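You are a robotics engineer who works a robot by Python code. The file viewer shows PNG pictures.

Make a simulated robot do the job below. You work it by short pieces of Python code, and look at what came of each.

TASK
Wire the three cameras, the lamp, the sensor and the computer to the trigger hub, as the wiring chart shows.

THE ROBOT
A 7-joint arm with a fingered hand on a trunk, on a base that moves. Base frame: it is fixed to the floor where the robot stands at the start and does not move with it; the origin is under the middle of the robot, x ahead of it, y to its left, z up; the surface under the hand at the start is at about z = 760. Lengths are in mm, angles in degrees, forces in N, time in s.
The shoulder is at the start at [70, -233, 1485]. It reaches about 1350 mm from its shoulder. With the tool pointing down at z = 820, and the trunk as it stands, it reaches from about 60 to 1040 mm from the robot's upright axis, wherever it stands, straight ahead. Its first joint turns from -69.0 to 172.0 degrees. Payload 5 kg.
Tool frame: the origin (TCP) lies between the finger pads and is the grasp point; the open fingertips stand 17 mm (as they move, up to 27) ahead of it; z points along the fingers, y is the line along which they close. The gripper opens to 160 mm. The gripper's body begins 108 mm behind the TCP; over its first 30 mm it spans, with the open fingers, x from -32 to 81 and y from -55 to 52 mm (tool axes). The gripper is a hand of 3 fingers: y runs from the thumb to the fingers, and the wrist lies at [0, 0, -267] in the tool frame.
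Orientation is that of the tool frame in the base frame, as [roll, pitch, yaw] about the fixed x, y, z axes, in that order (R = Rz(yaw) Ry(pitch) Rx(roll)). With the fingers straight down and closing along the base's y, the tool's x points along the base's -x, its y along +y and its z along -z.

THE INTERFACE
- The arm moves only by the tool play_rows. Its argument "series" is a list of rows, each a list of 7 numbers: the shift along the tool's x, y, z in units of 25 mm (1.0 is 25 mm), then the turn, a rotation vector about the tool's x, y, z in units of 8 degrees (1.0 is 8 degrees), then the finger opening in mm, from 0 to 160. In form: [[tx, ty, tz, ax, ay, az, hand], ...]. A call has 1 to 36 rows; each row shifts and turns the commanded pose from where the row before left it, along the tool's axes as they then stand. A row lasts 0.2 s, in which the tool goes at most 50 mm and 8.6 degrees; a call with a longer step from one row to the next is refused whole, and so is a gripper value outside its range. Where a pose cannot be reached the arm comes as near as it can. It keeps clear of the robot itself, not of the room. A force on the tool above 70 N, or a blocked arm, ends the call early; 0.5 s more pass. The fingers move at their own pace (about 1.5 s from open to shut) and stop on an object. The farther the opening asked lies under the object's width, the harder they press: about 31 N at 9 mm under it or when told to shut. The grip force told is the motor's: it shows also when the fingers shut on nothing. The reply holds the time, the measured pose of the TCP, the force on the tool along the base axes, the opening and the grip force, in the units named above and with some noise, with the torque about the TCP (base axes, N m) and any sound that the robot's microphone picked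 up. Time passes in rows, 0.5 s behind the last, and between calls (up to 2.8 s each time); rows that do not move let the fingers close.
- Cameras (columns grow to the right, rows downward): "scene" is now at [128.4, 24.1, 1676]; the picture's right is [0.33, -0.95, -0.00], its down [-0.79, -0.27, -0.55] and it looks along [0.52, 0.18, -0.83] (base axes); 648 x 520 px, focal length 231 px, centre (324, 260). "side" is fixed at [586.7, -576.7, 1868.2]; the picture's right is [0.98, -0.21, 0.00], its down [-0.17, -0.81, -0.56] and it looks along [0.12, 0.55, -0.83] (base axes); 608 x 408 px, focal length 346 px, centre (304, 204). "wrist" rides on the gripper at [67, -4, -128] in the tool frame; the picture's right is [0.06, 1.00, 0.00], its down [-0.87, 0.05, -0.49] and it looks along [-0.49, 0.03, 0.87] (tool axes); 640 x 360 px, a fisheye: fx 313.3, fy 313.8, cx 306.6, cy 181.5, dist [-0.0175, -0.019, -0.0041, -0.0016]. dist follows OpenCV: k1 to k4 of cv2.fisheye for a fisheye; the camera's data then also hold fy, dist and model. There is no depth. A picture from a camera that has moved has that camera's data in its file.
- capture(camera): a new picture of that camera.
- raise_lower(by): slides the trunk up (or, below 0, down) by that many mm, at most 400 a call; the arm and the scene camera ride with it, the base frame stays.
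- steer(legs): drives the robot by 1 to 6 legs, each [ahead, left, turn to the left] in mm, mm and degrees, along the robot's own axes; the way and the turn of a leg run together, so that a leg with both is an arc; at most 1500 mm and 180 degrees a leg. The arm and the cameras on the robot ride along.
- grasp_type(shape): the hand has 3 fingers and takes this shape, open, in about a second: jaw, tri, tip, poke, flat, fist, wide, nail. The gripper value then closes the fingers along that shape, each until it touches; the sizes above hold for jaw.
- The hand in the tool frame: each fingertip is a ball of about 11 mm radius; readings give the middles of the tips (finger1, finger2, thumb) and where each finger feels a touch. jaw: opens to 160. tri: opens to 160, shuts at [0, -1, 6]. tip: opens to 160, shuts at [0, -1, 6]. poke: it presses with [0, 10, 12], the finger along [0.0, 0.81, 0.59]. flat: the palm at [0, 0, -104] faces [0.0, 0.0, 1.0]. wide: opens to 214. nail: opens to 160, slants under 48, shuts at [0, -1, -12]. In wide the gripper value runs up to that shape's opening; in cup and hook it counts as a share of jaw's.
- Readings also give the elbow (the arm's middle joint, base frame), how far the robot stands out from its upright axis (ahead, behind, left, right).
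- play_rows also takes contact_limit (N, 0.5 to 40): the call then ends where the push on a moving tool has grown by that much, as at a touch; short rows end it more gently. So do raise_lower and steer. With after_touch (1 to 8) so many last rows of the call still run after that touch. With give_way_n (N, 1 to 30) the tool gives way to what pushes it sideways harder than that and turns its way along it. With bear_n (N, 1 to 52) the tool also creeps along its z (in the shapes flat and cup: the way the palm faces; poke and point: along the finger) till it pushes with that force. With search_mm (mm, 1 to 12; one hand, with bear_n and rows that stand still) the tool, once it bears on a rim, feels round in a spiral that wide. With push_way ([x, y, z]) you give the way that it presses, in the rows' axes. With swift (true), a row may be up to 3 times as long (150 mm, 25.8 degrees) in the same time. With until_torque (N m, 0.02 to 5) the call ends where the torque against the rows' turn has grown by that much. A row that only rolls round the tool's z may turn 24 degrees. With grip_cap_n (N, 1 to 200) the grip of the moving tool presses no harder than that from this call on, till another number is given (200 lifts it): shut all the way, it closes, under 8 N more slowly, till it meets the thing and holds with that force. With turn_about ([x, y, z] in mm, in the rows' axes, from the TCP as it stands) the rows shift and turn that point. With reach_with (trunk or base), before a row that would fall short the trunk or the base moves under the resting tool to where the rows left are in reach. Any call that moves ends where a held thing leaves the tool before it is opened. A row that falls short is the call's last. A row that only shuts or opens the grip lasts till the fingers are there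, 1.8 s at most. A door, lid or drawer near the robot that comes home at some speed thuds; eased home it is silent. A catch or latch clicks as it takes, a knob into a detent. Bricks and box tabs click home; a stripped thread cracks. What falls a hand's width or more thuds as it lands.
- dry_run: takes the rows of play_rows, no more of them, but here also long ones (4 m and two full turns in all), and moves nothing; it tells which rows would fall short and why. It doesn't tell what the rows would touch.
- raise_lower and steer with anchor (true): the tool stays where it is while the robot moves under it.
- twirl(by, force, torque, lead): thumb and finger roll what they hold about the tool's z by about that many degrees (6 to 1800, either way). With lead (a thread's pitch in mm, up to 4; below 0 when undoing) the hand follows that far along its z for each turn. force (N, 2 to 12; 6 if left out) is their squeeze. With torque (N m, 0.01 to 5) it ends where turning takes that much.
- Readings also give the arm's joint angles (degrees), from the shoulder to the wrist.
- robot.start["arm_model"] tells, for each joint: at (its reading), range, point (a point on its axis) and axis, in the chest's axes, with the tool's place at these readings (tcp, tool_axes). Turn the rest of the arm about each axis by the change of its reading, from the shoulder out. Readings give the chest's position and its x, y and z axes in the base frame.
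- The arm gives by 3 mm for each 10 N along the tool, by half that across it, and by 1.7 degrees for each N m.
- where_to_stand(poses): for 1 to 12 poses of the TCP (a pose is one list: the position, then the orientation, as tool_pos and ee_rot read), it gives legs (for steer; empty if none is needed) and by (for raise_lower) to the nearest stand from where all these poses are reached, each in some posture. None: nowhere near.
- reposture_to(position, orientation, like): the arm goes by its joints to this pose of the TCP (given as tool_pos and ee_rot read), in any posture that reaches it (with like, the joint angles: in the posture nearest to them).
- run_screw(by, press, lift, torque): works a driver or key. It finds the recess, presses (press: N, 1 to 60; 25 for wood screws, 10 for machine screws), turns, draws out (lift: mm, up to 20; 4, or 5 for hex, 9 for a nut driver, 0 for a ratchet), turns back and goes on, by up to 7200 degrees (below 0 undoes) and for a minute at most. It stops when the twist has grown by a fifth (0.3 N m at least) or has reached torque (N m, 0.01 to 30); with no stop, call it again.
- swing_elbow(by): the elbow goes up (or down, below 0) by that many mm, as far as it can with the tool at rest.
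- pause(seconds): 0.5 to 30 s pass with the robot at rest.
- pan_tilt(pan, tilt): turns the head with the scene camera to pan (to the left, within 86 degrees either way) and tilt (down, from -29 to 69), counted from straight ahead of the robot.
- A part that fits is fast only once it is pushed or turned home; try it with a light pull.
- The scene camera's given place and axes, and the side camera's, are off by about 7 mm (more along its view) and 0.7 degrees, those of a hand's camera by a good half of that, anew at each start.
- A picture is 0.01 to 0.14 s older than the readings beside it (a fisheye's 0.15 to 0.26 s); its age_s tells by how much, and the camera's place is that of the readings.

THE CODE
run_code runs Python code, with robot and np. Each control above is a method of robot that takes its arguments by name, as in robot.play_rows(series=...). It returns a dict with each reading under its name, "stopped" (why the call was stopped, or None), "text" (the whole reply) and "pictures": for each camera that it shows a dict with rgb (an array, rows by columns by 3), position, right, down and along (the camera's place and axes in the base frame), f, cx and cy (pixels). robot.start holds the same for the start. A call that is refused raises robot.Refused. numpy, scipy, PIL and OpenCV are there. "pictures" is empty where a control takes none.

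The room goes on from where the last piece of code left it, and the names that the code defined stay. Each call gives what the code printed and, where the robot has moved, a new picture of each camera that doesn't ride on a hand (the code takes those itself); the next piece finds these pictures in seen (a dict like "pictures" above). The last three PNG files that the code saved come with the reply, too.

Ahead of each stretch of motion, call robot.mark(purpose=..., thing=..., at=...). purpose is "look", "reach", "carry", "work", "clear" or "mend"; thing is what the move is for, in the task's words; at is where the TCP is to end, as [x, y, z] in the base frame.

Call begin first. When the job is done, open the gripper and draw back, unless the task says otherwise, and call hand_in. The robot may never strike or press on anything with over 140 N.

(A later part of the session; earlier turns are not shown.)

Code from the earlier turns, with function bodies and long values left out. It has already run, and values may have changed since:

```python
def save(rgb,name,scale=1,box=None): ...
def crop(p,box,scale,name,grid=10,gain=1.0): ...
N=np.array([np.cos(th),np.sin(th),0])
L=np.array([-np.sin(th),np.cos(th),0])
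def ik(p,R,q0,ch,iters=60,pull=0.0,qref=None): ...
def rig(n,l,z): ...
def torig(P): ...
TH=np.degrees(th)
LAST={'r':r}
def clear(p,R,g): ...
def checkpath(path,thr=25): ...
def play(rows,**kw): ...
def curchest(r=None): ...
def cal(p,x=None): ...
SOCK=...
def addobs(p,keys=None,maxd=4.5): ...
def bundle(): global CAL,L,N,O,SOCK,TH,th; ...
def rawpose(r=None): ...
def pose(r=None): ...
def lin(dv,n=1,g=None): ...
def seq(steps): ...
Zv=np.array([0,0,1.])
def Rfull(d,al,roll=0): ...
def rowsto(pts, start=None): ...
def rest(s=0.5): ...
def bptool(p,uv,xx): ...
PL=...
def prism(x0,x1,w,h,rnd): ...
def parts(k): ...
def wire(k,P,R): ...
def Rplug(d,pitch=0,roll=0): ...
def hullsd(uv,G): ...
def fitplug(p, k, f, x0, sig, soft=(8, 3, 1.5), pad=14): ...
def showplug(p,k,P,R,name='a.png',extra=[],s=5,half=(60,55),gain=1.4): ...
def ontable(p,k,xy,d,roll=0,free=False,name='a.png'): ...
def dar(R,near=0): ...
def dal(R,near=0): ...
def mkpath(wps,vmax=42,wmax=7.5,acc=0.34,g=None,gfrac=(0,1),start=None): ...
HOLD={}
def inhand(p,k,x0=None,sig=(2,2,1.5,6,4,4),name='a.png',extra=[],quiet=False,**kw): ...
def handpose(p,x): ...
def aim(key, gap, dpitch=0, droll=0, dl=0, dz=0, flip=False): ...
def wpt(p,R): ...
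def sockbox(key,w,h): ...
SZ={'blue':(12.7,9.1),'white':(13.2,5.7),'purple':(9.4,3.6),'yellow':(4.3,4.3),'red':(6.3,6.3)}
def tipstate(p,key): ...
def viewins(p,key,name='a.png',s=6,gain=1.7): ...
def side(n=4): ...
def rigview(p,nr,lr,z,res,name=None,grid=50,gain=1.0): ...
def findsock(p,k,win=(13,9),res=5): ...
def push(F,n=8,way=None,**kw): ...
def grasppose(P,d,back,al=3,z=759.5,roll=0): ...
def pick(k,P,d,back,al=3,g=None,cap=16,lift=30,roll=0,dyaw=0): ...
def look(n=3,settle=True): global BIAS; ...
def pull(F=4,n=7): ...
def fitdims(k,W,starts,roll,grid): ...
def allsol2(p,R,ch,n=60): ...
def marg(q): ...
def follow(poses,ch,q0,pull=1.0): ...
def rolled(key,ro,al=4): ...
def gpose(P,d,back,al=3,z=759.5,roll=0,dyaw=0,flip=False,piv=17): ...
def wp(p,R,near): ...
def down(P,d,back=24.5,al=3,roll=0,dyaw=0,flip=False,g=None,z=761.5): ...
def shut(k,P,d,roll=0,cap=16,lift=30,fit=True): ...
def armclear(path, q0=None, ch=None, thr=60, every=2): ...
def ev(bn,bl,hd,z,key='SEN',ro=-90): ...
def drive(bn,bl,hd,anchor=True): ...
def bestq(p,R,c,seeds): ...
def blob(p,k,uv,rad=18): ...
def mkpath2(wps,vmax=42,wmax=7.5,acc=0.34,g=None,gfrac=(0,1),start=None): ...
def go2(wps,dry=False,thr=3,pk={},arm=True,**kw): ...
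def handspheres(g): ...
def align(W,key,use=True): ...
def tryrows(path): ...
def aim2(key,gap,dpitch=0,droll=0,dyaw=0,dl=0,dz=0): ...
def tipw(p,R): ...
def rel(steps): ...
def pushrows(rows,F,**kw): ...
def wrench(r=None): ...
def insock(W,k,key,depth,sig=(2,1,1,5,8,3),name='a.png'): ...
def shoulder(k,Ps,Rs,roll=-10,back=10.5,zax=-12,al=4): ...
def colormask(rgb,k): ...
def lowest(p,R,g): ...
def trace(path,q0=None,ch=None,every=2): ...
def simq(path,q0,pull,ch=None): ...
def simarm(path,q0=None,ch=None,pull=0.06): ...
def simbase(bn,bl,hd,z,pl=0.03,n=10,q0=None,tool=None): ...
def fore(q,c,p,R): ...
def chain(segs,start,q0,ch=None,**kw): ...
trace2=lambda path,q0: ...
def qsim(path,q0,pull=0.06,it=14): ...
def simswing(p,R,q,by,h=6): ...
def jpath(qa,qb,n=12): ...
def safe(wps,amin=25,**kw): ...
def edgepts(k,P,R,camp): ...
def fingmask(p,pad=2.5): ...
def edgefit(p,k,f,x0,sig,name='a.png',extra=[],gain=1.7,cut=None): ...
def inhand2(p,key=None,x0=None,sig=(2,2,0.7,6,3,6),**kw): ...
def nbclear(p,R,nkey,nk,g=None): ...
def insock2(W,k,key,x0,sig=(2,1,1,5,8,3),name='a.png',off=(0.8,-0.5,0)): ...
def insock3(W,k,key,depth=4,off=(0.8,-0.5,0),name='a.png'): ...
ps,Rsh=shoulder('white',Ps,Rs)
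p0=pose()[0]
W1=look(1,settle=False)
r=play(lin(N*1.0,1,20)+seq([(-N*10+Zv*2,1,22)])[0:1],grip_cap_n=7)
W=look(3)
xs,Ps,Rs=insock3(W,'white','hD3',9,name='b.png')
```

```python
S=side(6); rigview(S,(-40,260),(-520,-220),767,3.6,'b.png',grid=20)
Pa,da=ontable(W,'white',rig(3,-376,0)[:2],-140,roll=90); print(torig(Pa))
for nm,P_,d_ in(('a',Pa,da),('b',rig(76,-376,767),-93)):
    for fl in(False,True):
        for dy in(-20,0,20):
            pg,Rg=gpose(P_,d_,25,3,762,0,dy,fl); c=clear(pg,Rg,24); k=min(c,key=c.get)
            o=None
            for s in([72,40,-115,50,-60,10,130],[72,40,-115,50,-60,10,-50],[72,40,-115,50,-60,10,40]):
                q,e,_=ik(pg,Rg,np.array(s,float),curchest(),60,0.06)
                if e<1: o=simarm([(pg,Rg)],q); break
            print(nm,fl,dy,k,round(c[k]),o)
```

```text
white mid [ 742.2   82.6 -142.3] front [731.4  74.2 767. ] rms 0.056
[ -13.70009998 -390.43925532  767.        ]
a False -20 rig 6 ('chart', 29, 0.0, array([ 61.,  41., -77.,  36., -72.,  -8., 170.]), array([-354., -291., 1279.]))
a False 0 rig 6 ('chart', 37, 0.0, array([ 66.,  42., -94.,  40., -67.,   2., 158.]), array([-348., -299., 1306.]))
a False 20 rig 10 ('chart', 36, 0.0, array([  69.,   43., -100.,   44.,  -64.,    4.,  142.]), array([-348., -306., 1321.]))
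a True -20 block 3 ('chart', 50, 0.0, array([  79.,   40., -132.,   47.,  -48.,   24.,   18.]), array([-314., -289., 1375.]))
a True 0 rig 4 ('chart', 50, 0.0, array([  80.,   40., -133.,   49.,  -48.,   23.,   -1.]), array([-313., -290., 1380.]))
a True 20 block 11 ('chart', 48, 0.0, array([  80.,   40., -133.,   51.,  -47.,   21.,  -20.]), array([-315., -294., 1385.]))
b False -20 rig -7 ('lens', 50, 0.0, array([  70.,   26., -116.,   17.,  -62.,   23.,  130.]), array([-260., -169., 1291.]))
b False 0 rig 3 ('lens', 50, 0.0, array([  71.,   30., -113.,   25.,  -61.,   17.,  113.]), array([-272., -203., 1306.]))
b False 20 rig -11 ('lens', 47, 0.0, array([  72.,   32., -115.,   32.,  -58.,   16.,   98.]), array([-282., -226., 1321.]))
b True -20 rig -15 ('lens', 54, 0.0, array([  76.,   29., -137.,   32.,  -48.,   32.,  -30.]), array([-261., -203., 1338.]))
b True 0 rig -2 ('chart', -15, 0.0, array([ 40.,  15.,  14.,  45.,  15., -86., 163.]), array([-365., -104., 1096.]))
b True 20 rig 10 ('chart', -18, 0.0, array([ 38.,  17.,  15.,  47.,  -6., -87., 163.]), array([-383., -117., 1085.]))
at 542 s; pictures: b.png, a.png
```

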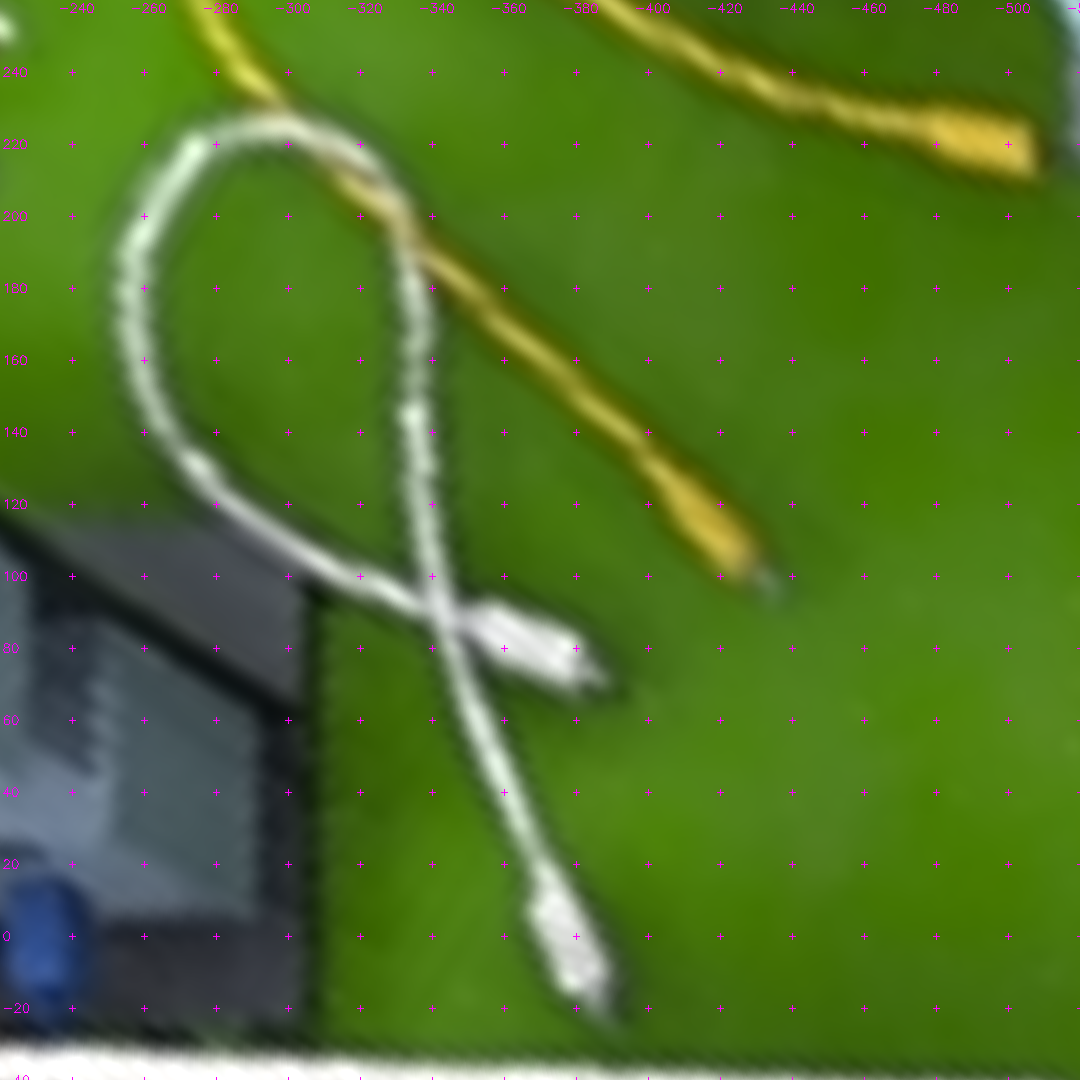

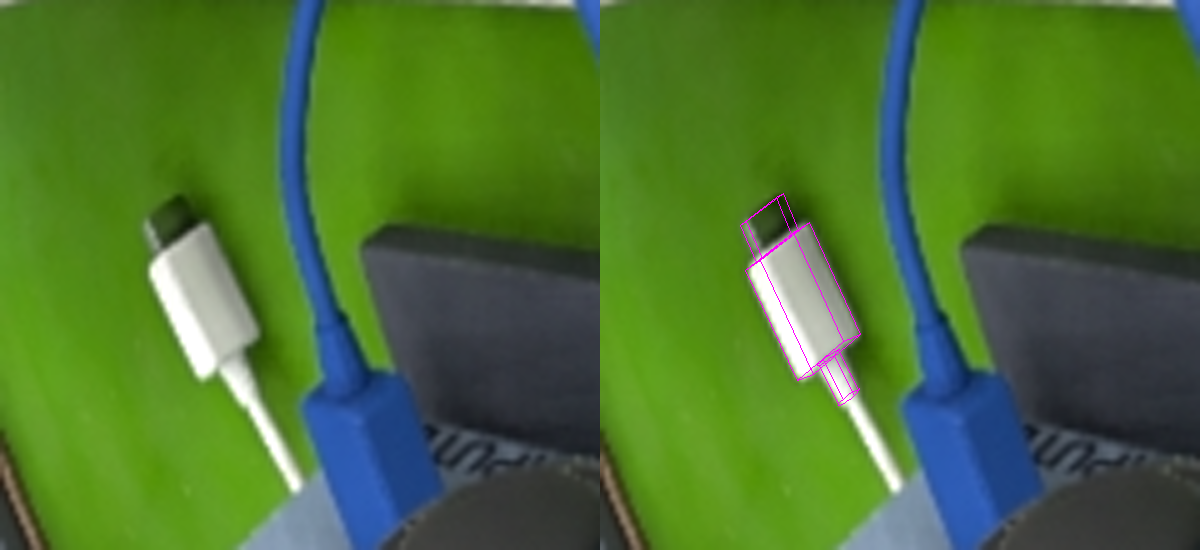

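```python
P,d=Pa,da; pg,Rg=gpose(P,d,25,3,762,-4,12); p0,R0=pose()
wps=[(p0-N*14+Zv*22,19,4,-8),(rig(-70,-100,900),12,4,-2),(rig(-55,-110,1020),-15,4,0),(rig(10,-240,1050),-75,3,0),(rig(25,-385,990),-122,3,-3),(pg+Zv*90-L*8,Rg),(pg+Zv*28,Rg)]
path=mkpath2(wps,vmax=42,acc=0.3,g=24); print(len(path),checkpath(path,40),simarm(path),tryrows(path))
```

```text
28 {'rig': (17, 27), 'lens': (39, 4), 'block': (36, 26), 'chart': (24, 4)} ('chart', 61, 0.0, array([  70.,   42., -100.,   40.,  -68.,    9.,  147.]), array([-337., -299., 1331.])) every row is in reach
at 542 s; pictures: scene, side
```

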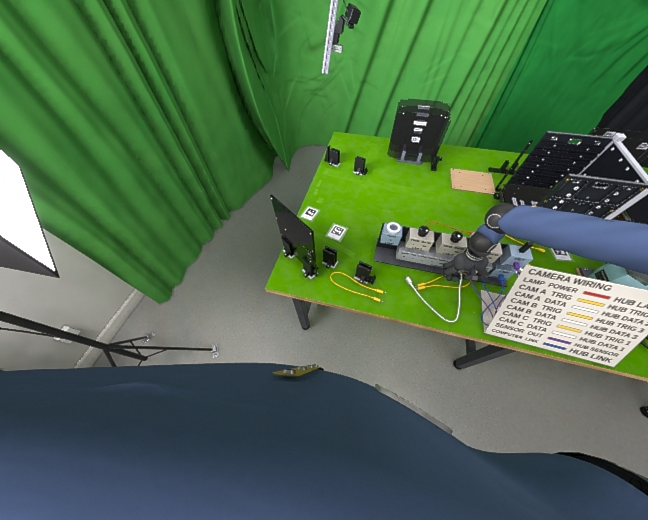

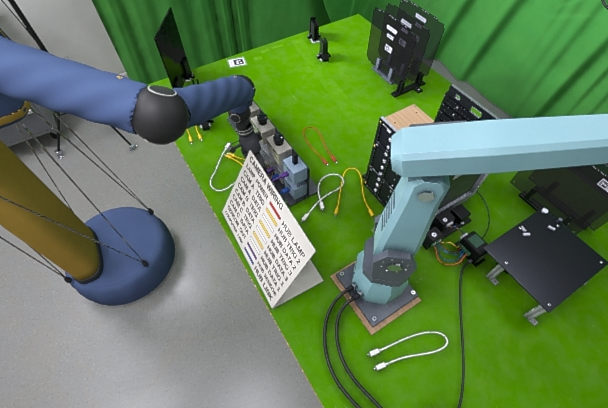

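```python
wps[1]=(rig(-62,-85,900),14,4,-2); wps[2]=(rig(-45,-95,1020),-12,4,0)
robot.mark(purpose='reach',thing='white cable (camera A data)',at=[float(v) for v in pg])
r=safe(wps,vmax=42,acc=0.3,g=24)
W=look(2); P,d=ontable(W,'white',(P-Rplug(d)[:,0]*13.6)[:2],d,roll=90); save(np.clip(W['rgb']*1.3,0,255),'b.png',2)
```

```text
arm ('chart', 61, 0.0, array([  70.,   42., -100.,   40.,  -68.,    9.,  147.]), array([-337., -299., 1331.]))
near: {'rig': (17, 28)}
t548.7 pos[752.1  90.8 787. ] rig[  11.4 -381.9  787. ] d-130.0 al2.7 roll-4.2 F(n,l,z)[-1.1 -0.6 -0.3] M[-0.04, 0.02, -0.01] w24.4 ff0.0 q[  75   43 -114   46  -62   16  154] el[ 398   47 1364] 
   > joints allow a turn about the tool's z of: [30.0, -340.0]
white mid [ 735.9   89.  -133.4] front [726.5  79.1 767. ] rms 0.214
at 549 s; pictures: scene, side, a.png, b.png
```

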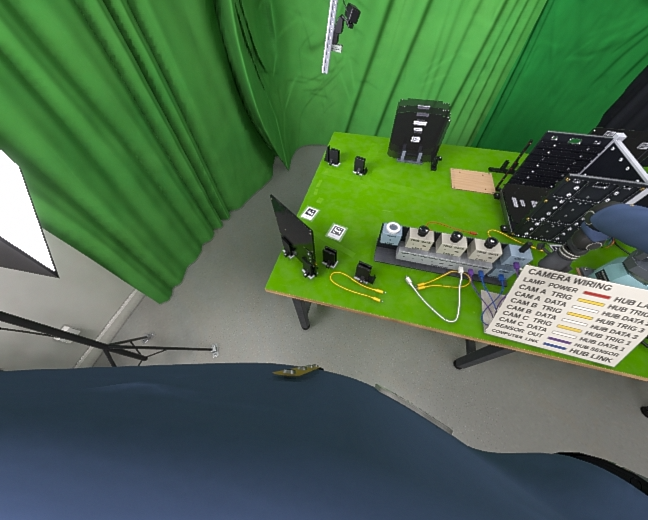

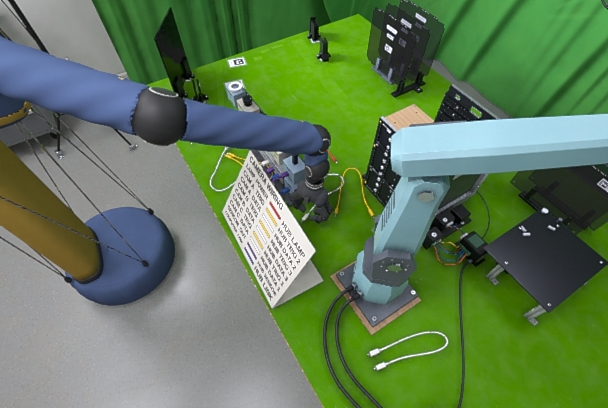

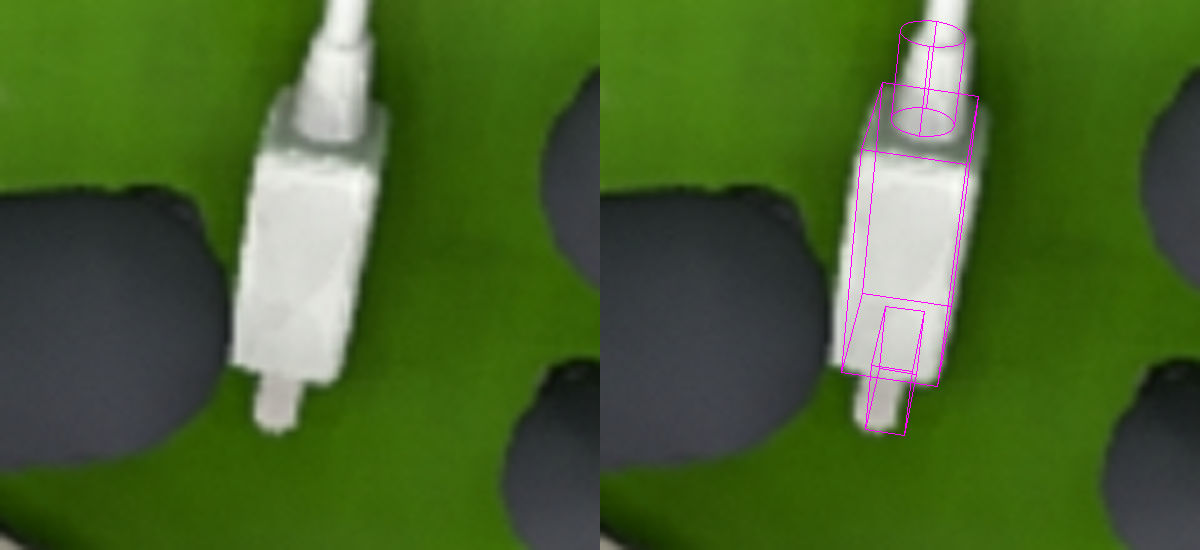

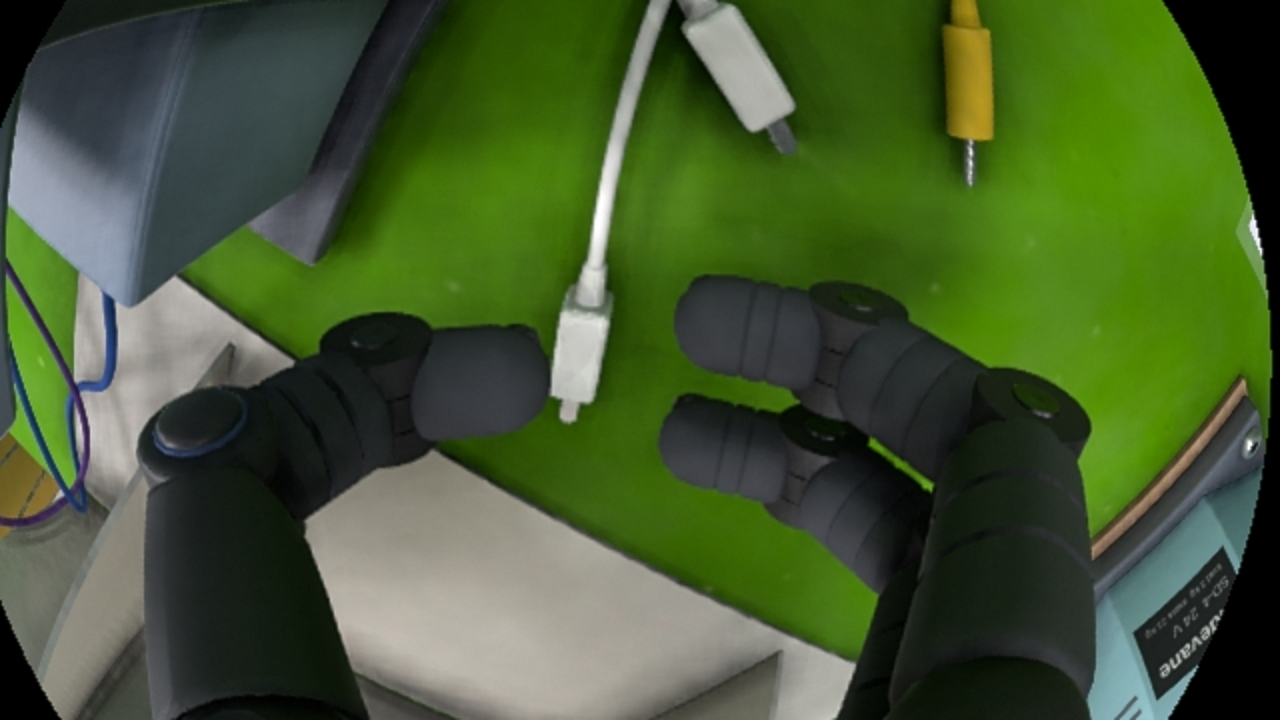

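```python
PL['white'].update(h=11.3); P,d=ontable(W,'white',(736,89),-137,roll=90)
pg,Rg=gpose(P,d,25,3,761,-3,6); print({k:round(v) for k,v in clear(pg,Rg,24).items() if v<30},simarm([(pg,Rg)]))
r=down(P,d,back=25,al=3,roll=-3,dyaw=6,g=23,z=762.5)
W=look(1,settle=False); P,d=ontable(W,'white',(P-Rplug(d)[:,0]*13.6)[:2],d,roll=90,name='b.png'); t,R=W['tool']; print((R.T@(P-t)).round(1),t.round(1))
```

```text
white mid [ 735.8   88.8 -134.7] front [726.2  79.1 767. ] rms 0.151
{'rig': 13} ('chart', 42, 0.0, array([  72.,   41., -111.,   43.,  -61.,   14.,  152.]), array([-331., -297., 1337.]))
t550.5 pos[743.   97.2 765.6] rig[   5.1 -372.8  765.6] d-129.0 al2.9 roll-2.8 F(n,l,z)[ 0.4 -0.3  0.2] M[0.01, -0.01, 0.0] w23.5 ff0.1 q[  74   42 -115   46  -59   16  156] el[ 399   54 1354] 
   > joints allow a turn about the tool's z of: [30.0, -340.0]
t551.4 pos[742.4  96.1 761.7] rig[   4.1 -373.6  761.7] d-129.0 al2.9 roll-2.8 F(n,l,z)[-0.4  0.4  1.3] M[-0.01, -0.01, -0.02] w23.5 ff0.2 q[  74   42 -115   46  -59   16  155] el[ 401   53 1352] 
   > mean force: [0.21, 0.24, 0.21]
   > touch: [[16.2, 22.4, -1.7], -, -]
   > joints allow a turn about the tool's z of: [30.0, -340.0]
white mid [ 737.2   89.3 -137.9] front [727.1  80.1 767. ] rms 0.14
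[-23.5  -2.9  -5.9] [743.7  96.5 759.8]
at 551 s; pictures: scene, side, a.png, b.png
```

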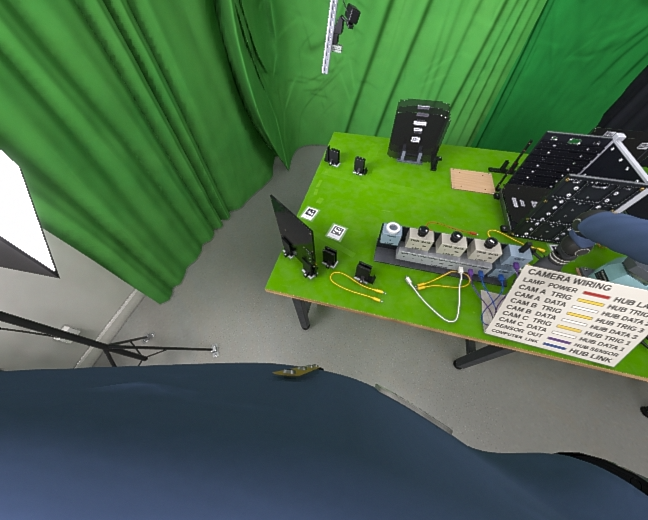

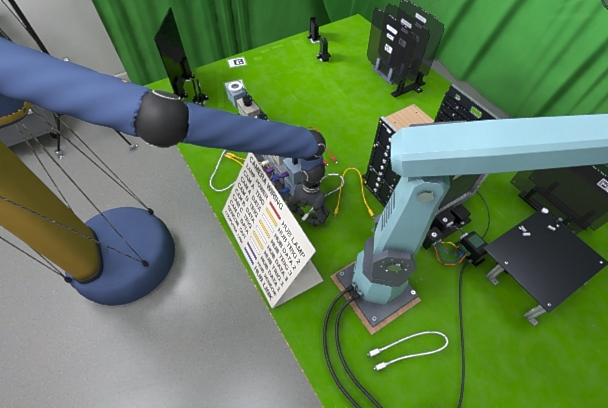

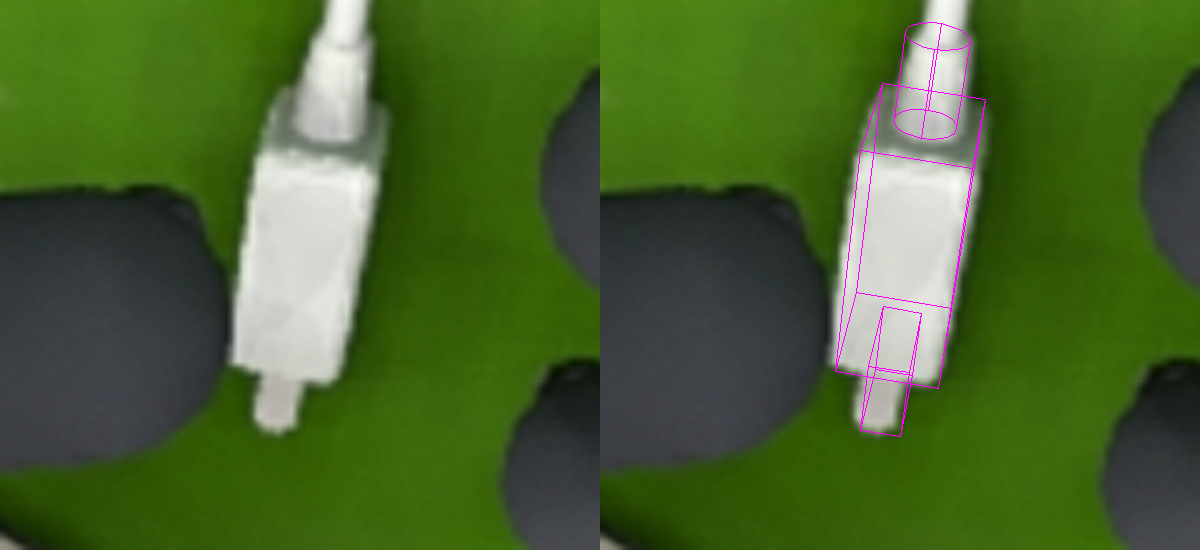

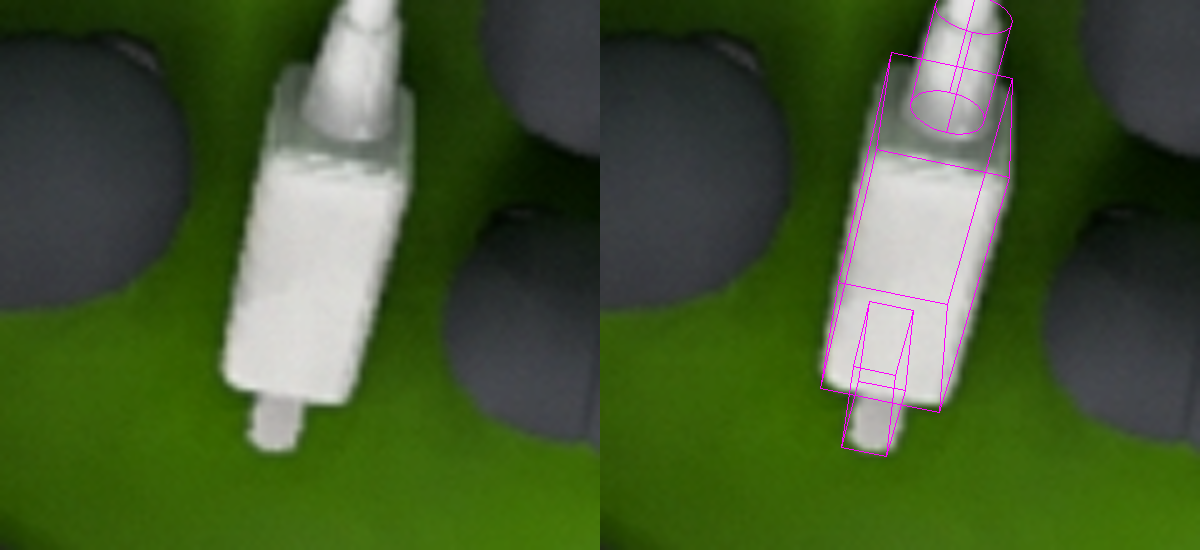

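```python
PL['white'].update(h=11.8,L=26.3,tl=9.6)
r=play(lin([0,0,0],1,0),bear_n=2,grip_cap_n=5)
robot.mark(purpose='carry',thing='white cable (camera A data)',at=[float(v) for v in rig(290,370,817)])
r=play(seq([(0*Zv,1,0),(Zv*14-L*2,2,0),(Zv*16-L*4,1,0)]),grip_cap_n=14); print(r['fingertips'])
HOLD.update(k='white',x=np.array([-24,-1,-6,0,3,88.]))
W=look(1,settle=False); HOLD['x']=inhand(W,'white',sig=(3,2,2,8,5,8))
A=[(rig(45,-400,900),-125,4,-3),(rig(140,-385,1040),-95,10,0),(rig(195,-335,1275),-25,28,0)]
path=mkpath2(A,vmax=34,acc=0.2); print(checkpath(path,40),simarm(path))
```

```text
t552.6 pos[743.6  96.9 759.7] rig[   5.5 -373.3  759.7] d-129.0 al2.9 roll-2.8 F(n,l,z)[-0.6 -0.8  0.1] M[-0.03, -0.01, -0.02] w6.8 ff4.7 q[  74   42 -115   46  -59   16  155] el[ 401   53 1352] 
   > touch: [[13.6, 9.4, -6.9], [-14.0, 3.3, -11.7], [-1.8, -6.8, -12.4]]
   > joints allow a turn about the tool's z of: [30.0, -340.0]
t554.1 pos[745.2  92.  789.9] rig[   5.3 -378.5  789.9] d-129.0 al3.0 roll-2.8 F(n,l,z)[ 0.9 -0.5 -1.5] M[-0.02, -0.06, 0.02] w5.7 ff14.2 q[  76   44 -114   49  -61   14  155] el[ 399   39 1371] 
   > touch: [[13.0, 5.3, -11.8], [-13.7, 3.8, -12.4], [-2.4, -5.8, -10.9]]
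   > joints allow a turn about the tool's z of: [30.0, -340.0]
[[14.5, 13.0, -12.0], [-14.7, 11.9, -11.7], [0.3, -15.0, -13.3]]
in hand [-24.5  -3.9  -5.7  -9.    2.4  88.7] rms 0.073
{'rig': (21, 0), 'block': (34, 0)} ('chart', 67, 0.0, array([ 111.,   43., -117.,   67.,  -72.,   -7.,   64.]), array([-338., -309., 1624.]))
at 554 s; pictures: scene, side, a.png
```

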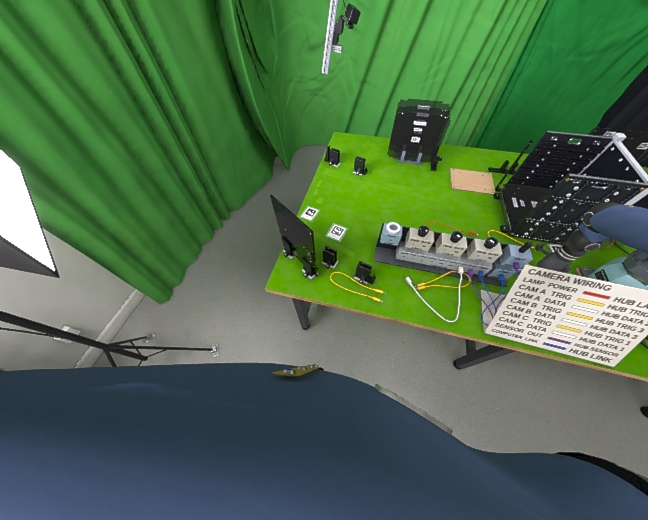

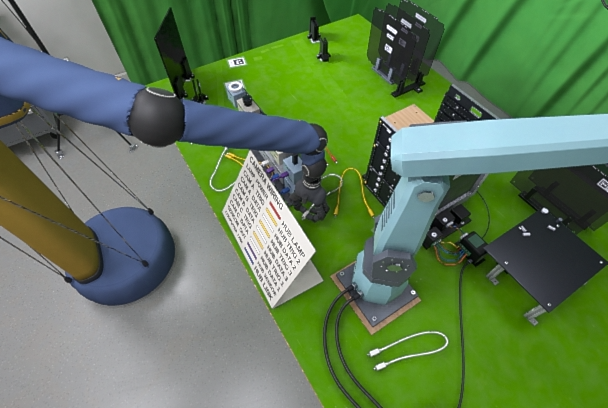

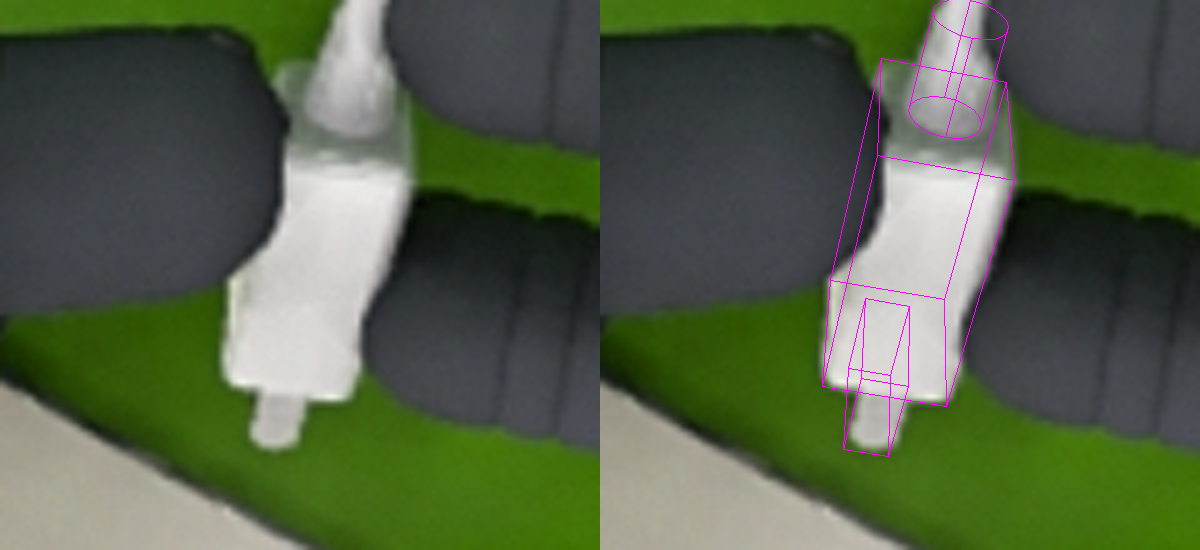

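```python
r=safe(A,vmax=34,acc=0.2)
S=side(1); crop(S,(230,60,450,300),4,'b.png',grid=20)
F=[(rig(205,-200,1275),-5,35,0),(rig(208,-70,1238),4,40,0),(rig(250,160,1055),4,52,-8),(rig(275,275,925),4,63,-18),(rig(292,362,819),4,73,-29)]
path=mkpath2(F,vmax=30,acc=0.14); print(len(path),checkpath(path,70),simarm(path),tryrows(path),lowest(path[-1][0],path[-1][1],5),lowest(path[-1][0],path[-1][1],70))
```

```text
arm ('chart', 67, 0.0, array([ 111.,   43., -117.,   67.,  -72.,   -7.,   64.]), array([-338., -309., 1624.]))
near: {'rig': (21, 0)}
t559.1 pos[ 910.4  196.8 1275.2] rig[ 196.4 -336.6 1275.2] d-25.3 al27.9 roll0.1 F(n,l,z)[-0.3 -0.3 -0.8] M[-0.03, -0.01, 0.02] w5.3 ff13.9 q[ 115   41 -126   69  -68   -2   68] el[ 390   53 1659] 
   > touch: [[12.7, 5.2, -10.8], [-13.4, 5.1, -12.2], [-2.4, -6.2, -10.7]]
   > joints allow a turn about the tool's z of: [110.0, -240.0]
36 {'rig': (53, 26), 'lens': (63, 25), 'clamp2': (38, 35), 'plate': (3, 35)} ('clamp2', 28, 0.0, array([  61.,  -15., -126.,   27.,  -20.,  -62.,   26.]), array([-258.,  223., 1213.])) every row is in reach (17.2, array([  64.,    4., -124.,   19.])) (8.7, array([ 15.,  62., -12.,  12.]))
at 562 s; pictures: scene, side, b.png
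```

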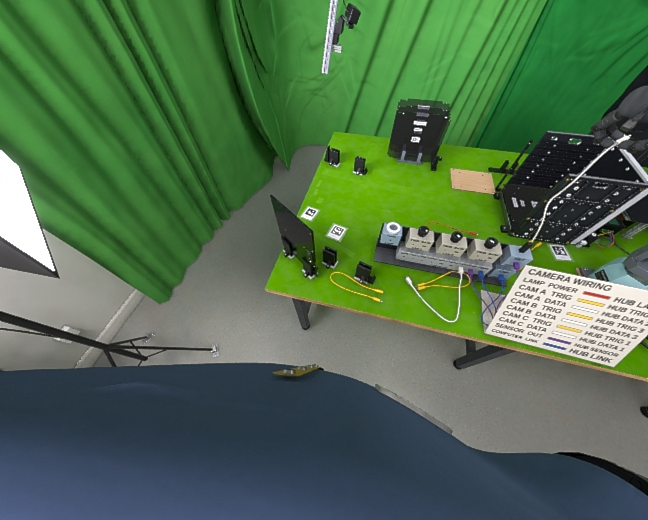

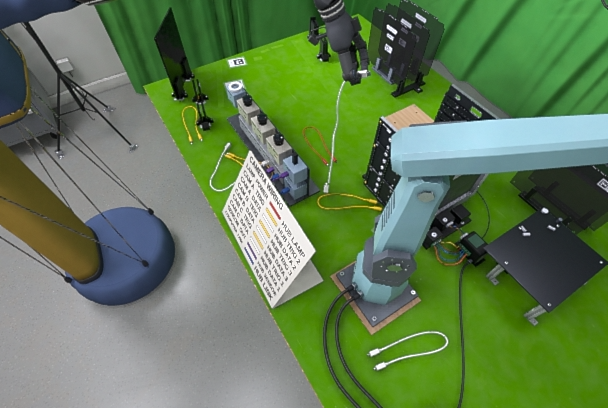

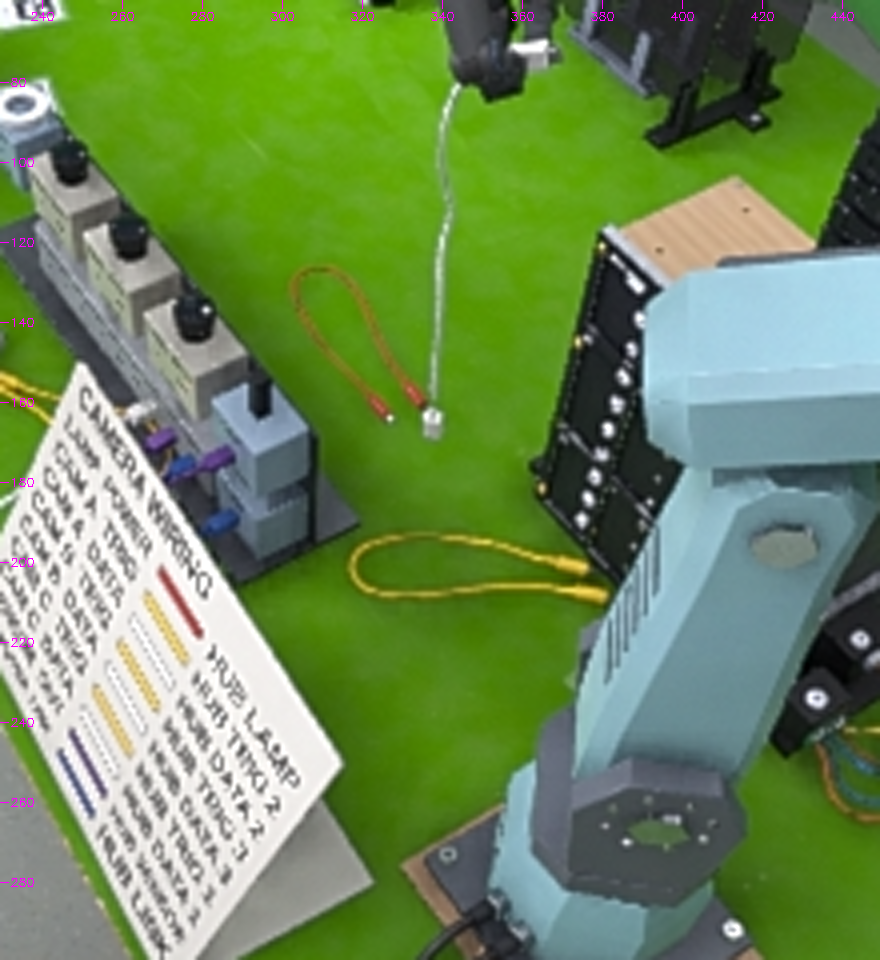

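```python
res=[]
for n1 in(290,315,340):
  for l1 in(300,325,350):
    for dd in(0,5,10):
        a=np.radians(dd-TH); u=np.array([-np.sin(a),np.cos(a)]); e=np.array([n1,l1]); f=e-u*445+np.array([np.cos(a),np.sin(a)])*38
        F=[(rig(*f,1238),dd,40,0),(rig(*(f+(e-f)*0.55),1060),dd,50,-8),(rig(*(f+(e-f)*0.82),930),dd,61,-17),(rig(*e,819),dd,73,-28)]
        path=mkpath2(F,vmax=45,acc=0.3); c=checkpath(path,70); s=simarm(path); res.append((min([s[1]]+[v[0] for v in c.values()]),n1,l1,dd,(e-u*445).round(),c,s))
res.sort(key=lambda t:-t[0])
for t in res[:10]: print(t)
```

```text
(52, 340, 300, 0, array([ 188., -118.]), {}, ('lens', 52, 5.2, array([  55.,  -19., -114.,    5.,   -0.,  -52.,    3.]), array([-297.,  266., 1176.])))
(52, 340, 325, 5, array([ 225., -105.]), {'plate': (66, 21)}, ('lens', 52, 0.0, array([  57.,  -18., -123.,   10.,   -7.,  -51.,   13.]), array([-287.,  252., 1183.])))
(52, 340, 350, 10, array([262., -88.]), {'plate': (59, 22)}, ('lens', 52, 0.0, array([  60.,  -16., -129.,   18.,  -10.,  -51.,   18.]), array([-268.,  229., 1199.])))
(49, 315, 300, 0, array([ 163., -118.]), {'plate': (58, 20)}, ('lens', 49, 0.0, array([  61.,  -15., -128.,   21.,  -24.,  -58.,   32.]), array([-260.,  225., 1209.])))
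(49, 315, 325, 5, array([ 200., -105.]), {'clamp2': (59, 21), 'plate': (50, 21)}, ('lens', 49, 0.0, array([  63.,  -14., -129.,   27.,  -21.,  -58.,   30.]), array([-249.,  206., 1219.])))
(45, 290, 300, 0, array([ 138., -118.]), {'rig': (48, 15), 'lens': (61, 16), 'clamp2': (45, 20), 'plate': (45, 20)}, ('clamp2', 47, 0.0, array([  64.,  -13., -129.,   30.,  -32.,  -62.,   41.]), array([-242.,  199., 1228.])))
(44, 315, 350, 10, array([237., -88.]), {'clamp2': (50, 22), 'plate': (44, 22)}, ('clamp2', 47, 0.0, array([  63.,  -12., -130.,   31.,  -15.,  -58.,   25.]), array([-243.,  192., 1224.])))
(44, 340, 325, 0, array([188., -93.]), {'plate': (60, 21)}, ('clamp2', 44, 14.7, array([  54.,  -22., -114.,    2.,   -0.,  -51.,    2.]), array([-308.,  291., 1178.])))
(42, 340, 350, 0, array([188., -68.]), {'plate': (49, 21)}, ('plate', 42, 25.0, array([  57.,  -16., -113.,   17.,   -0.,  -60.,    2.]), array([-278.,  240., 1190.])))
(42, 340, 350, 5, array([225., -80.]), {'plate': (49, 21)}, ('clamp2', 42, 7.7, array([  55.,  -20., -117.,    7.,   -0.,  -50.,    3.]), array([-301.,  276., 1178.])))
at 562 s; pictures: none, as the robot has not moved
```

```python
dd=0; a=np.radians(dd-TH); u=np.array([-np.sin(a),np.cos(a)]); e=np.array([315,303]); f=e-u*445+np.array([np.cos(a),np.sin(a)])*38
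F=[(rig(200,-235,1272),-10,34,0),(rig(*f,1236),dd,40,0),(rig(*(f+(e-f)*0.55),1060),dd,50,-8),(rig(*(f+(e-f)*0.82),930),dd,61,-17),(rig(*e,819),dd,73,-29)]
r=safe(F,vmax=30,acc=0.14); print(torig(np.array(r['elbow'])).round())
W=look(1,settle=False); save(W['rgb'],'c.png',2); S=side(2); rigview(S,(0,550),(-300,550),762,1.3,'a.png');
```

```text
arm ('lens', 48, 0.0, array([  60.,  -15., -124.,   22.,  -19.,  -60.,   24.]), array([-261.,  217., 1205.]))
t572.6 pos[799.2 838.5 816.6] rig[311.7 304.4 816.6] d0.2 al73.0 roll-29.2 F(n,l,z)[-0.1 -0.2  0.8] M[-0.01, 0.05, 0.0] w5.1 ff13.7 q[  62  -14 -126   25  -24  -61   30] el[ 301  563 1212] 
   > touch: [[13.0, 5.3, -10.2], [-13.5, 3.8, -12.5], [-2.1, -5.9, -10.8]]
   > joints allow a turn about the tool's z of: [210.0, -210.0]
[-250.  216. 1212.]
at 576 s; pictures: scene, side, c.png, a.png
```

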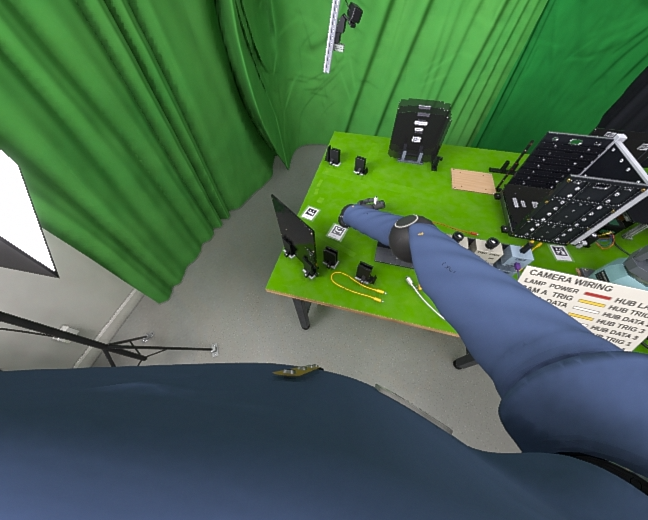

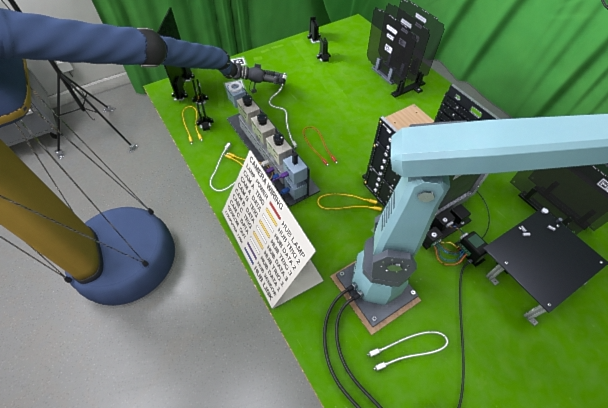

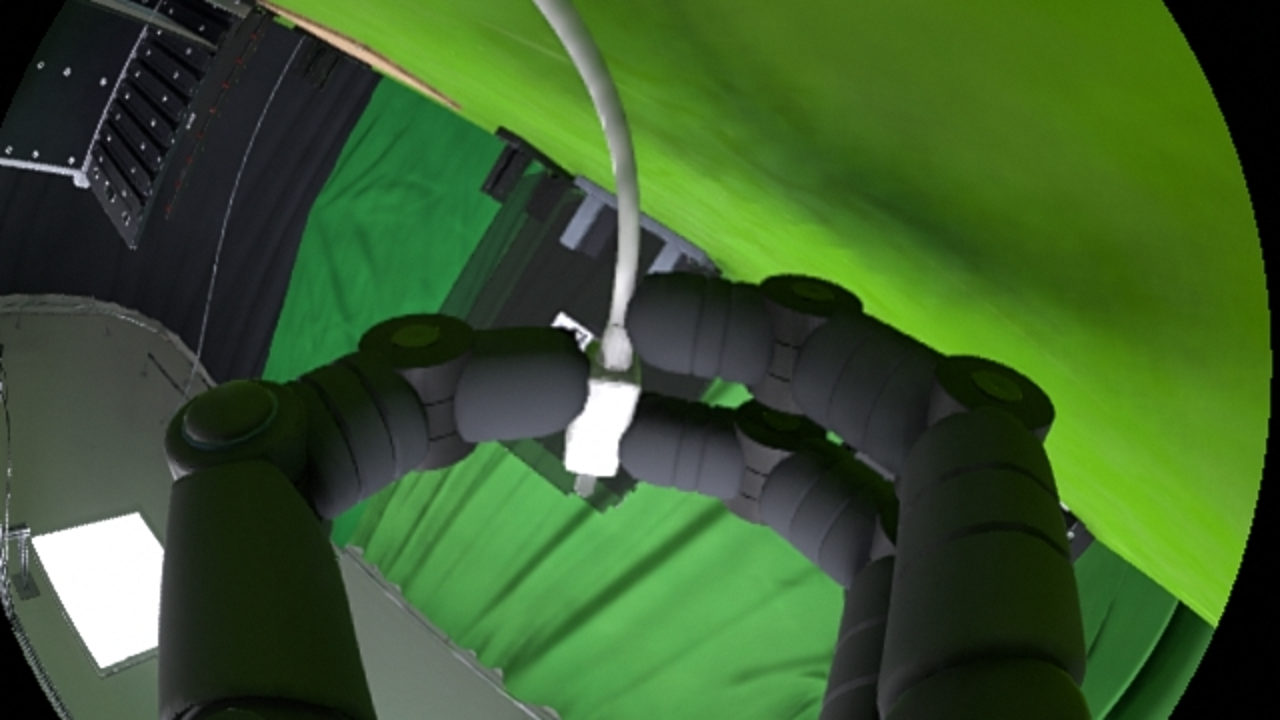

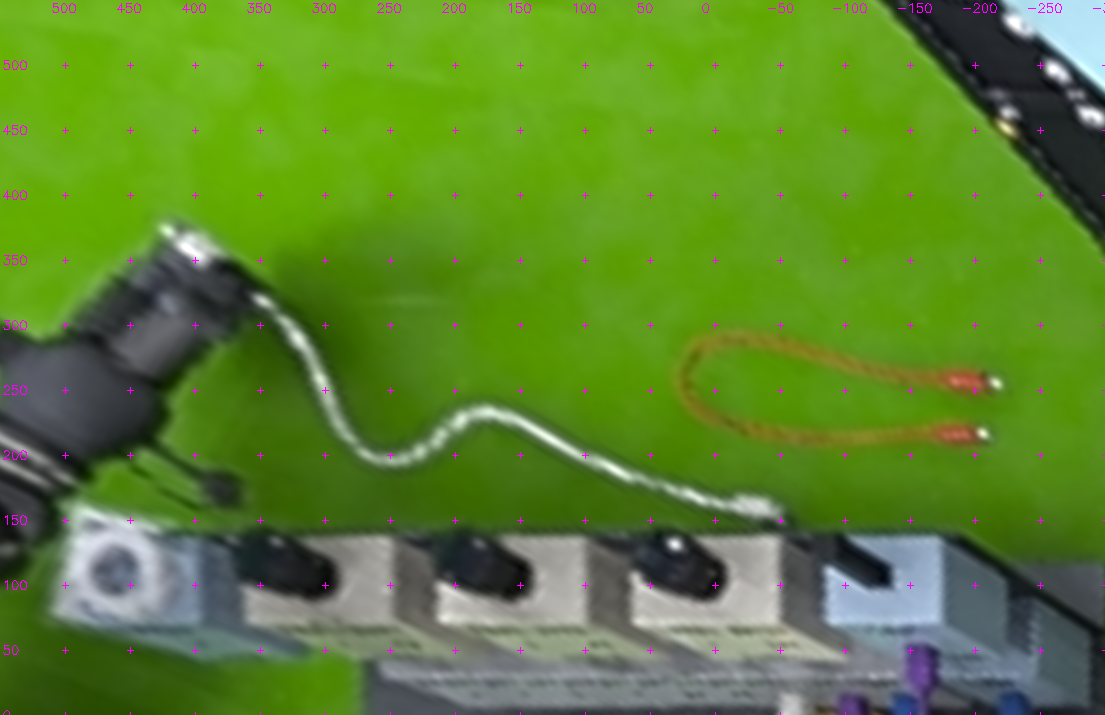

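```python
p0,R0=pose(); print({k:round(v) for k,v in clear(p0+N*45+L*88,R0,70).items() if v<70})
x_,y_,h_=LAST['r']['robot x, y, heading']; b=torig(np.array([x_,y_,0]))
r=drive(b[0]+45,b[1]+88,h_,anchor=False)
W=look(1,settle=False); save(W['rgb'],'c.png',2); S=side(2); rigview(S,(0,550),(-300,550),762,1.3,'a.png');
```

```text
{'plate': 63}
t580.8 pos[811.5 941.4 818.5] rig[358.6 396.9 818.5] d0.4 al72.9 roll-29.3 F(n,l,z)[-1.   1.  -0.6] M[-0.02, 0.0, 0.0] w5.1 ff13.7 q[  62  -14 -126   25  -24  -61   30] el[ 310  661 1216] 
   > touch: [[12.3, 4.9, -9.9], [-13.7, 5.2, -10.6], [-2.0, -5.8, -10.7]]
base [-735.  408.] 16.1
at 581 s; pictures: scene, side, c.png, a.png
```

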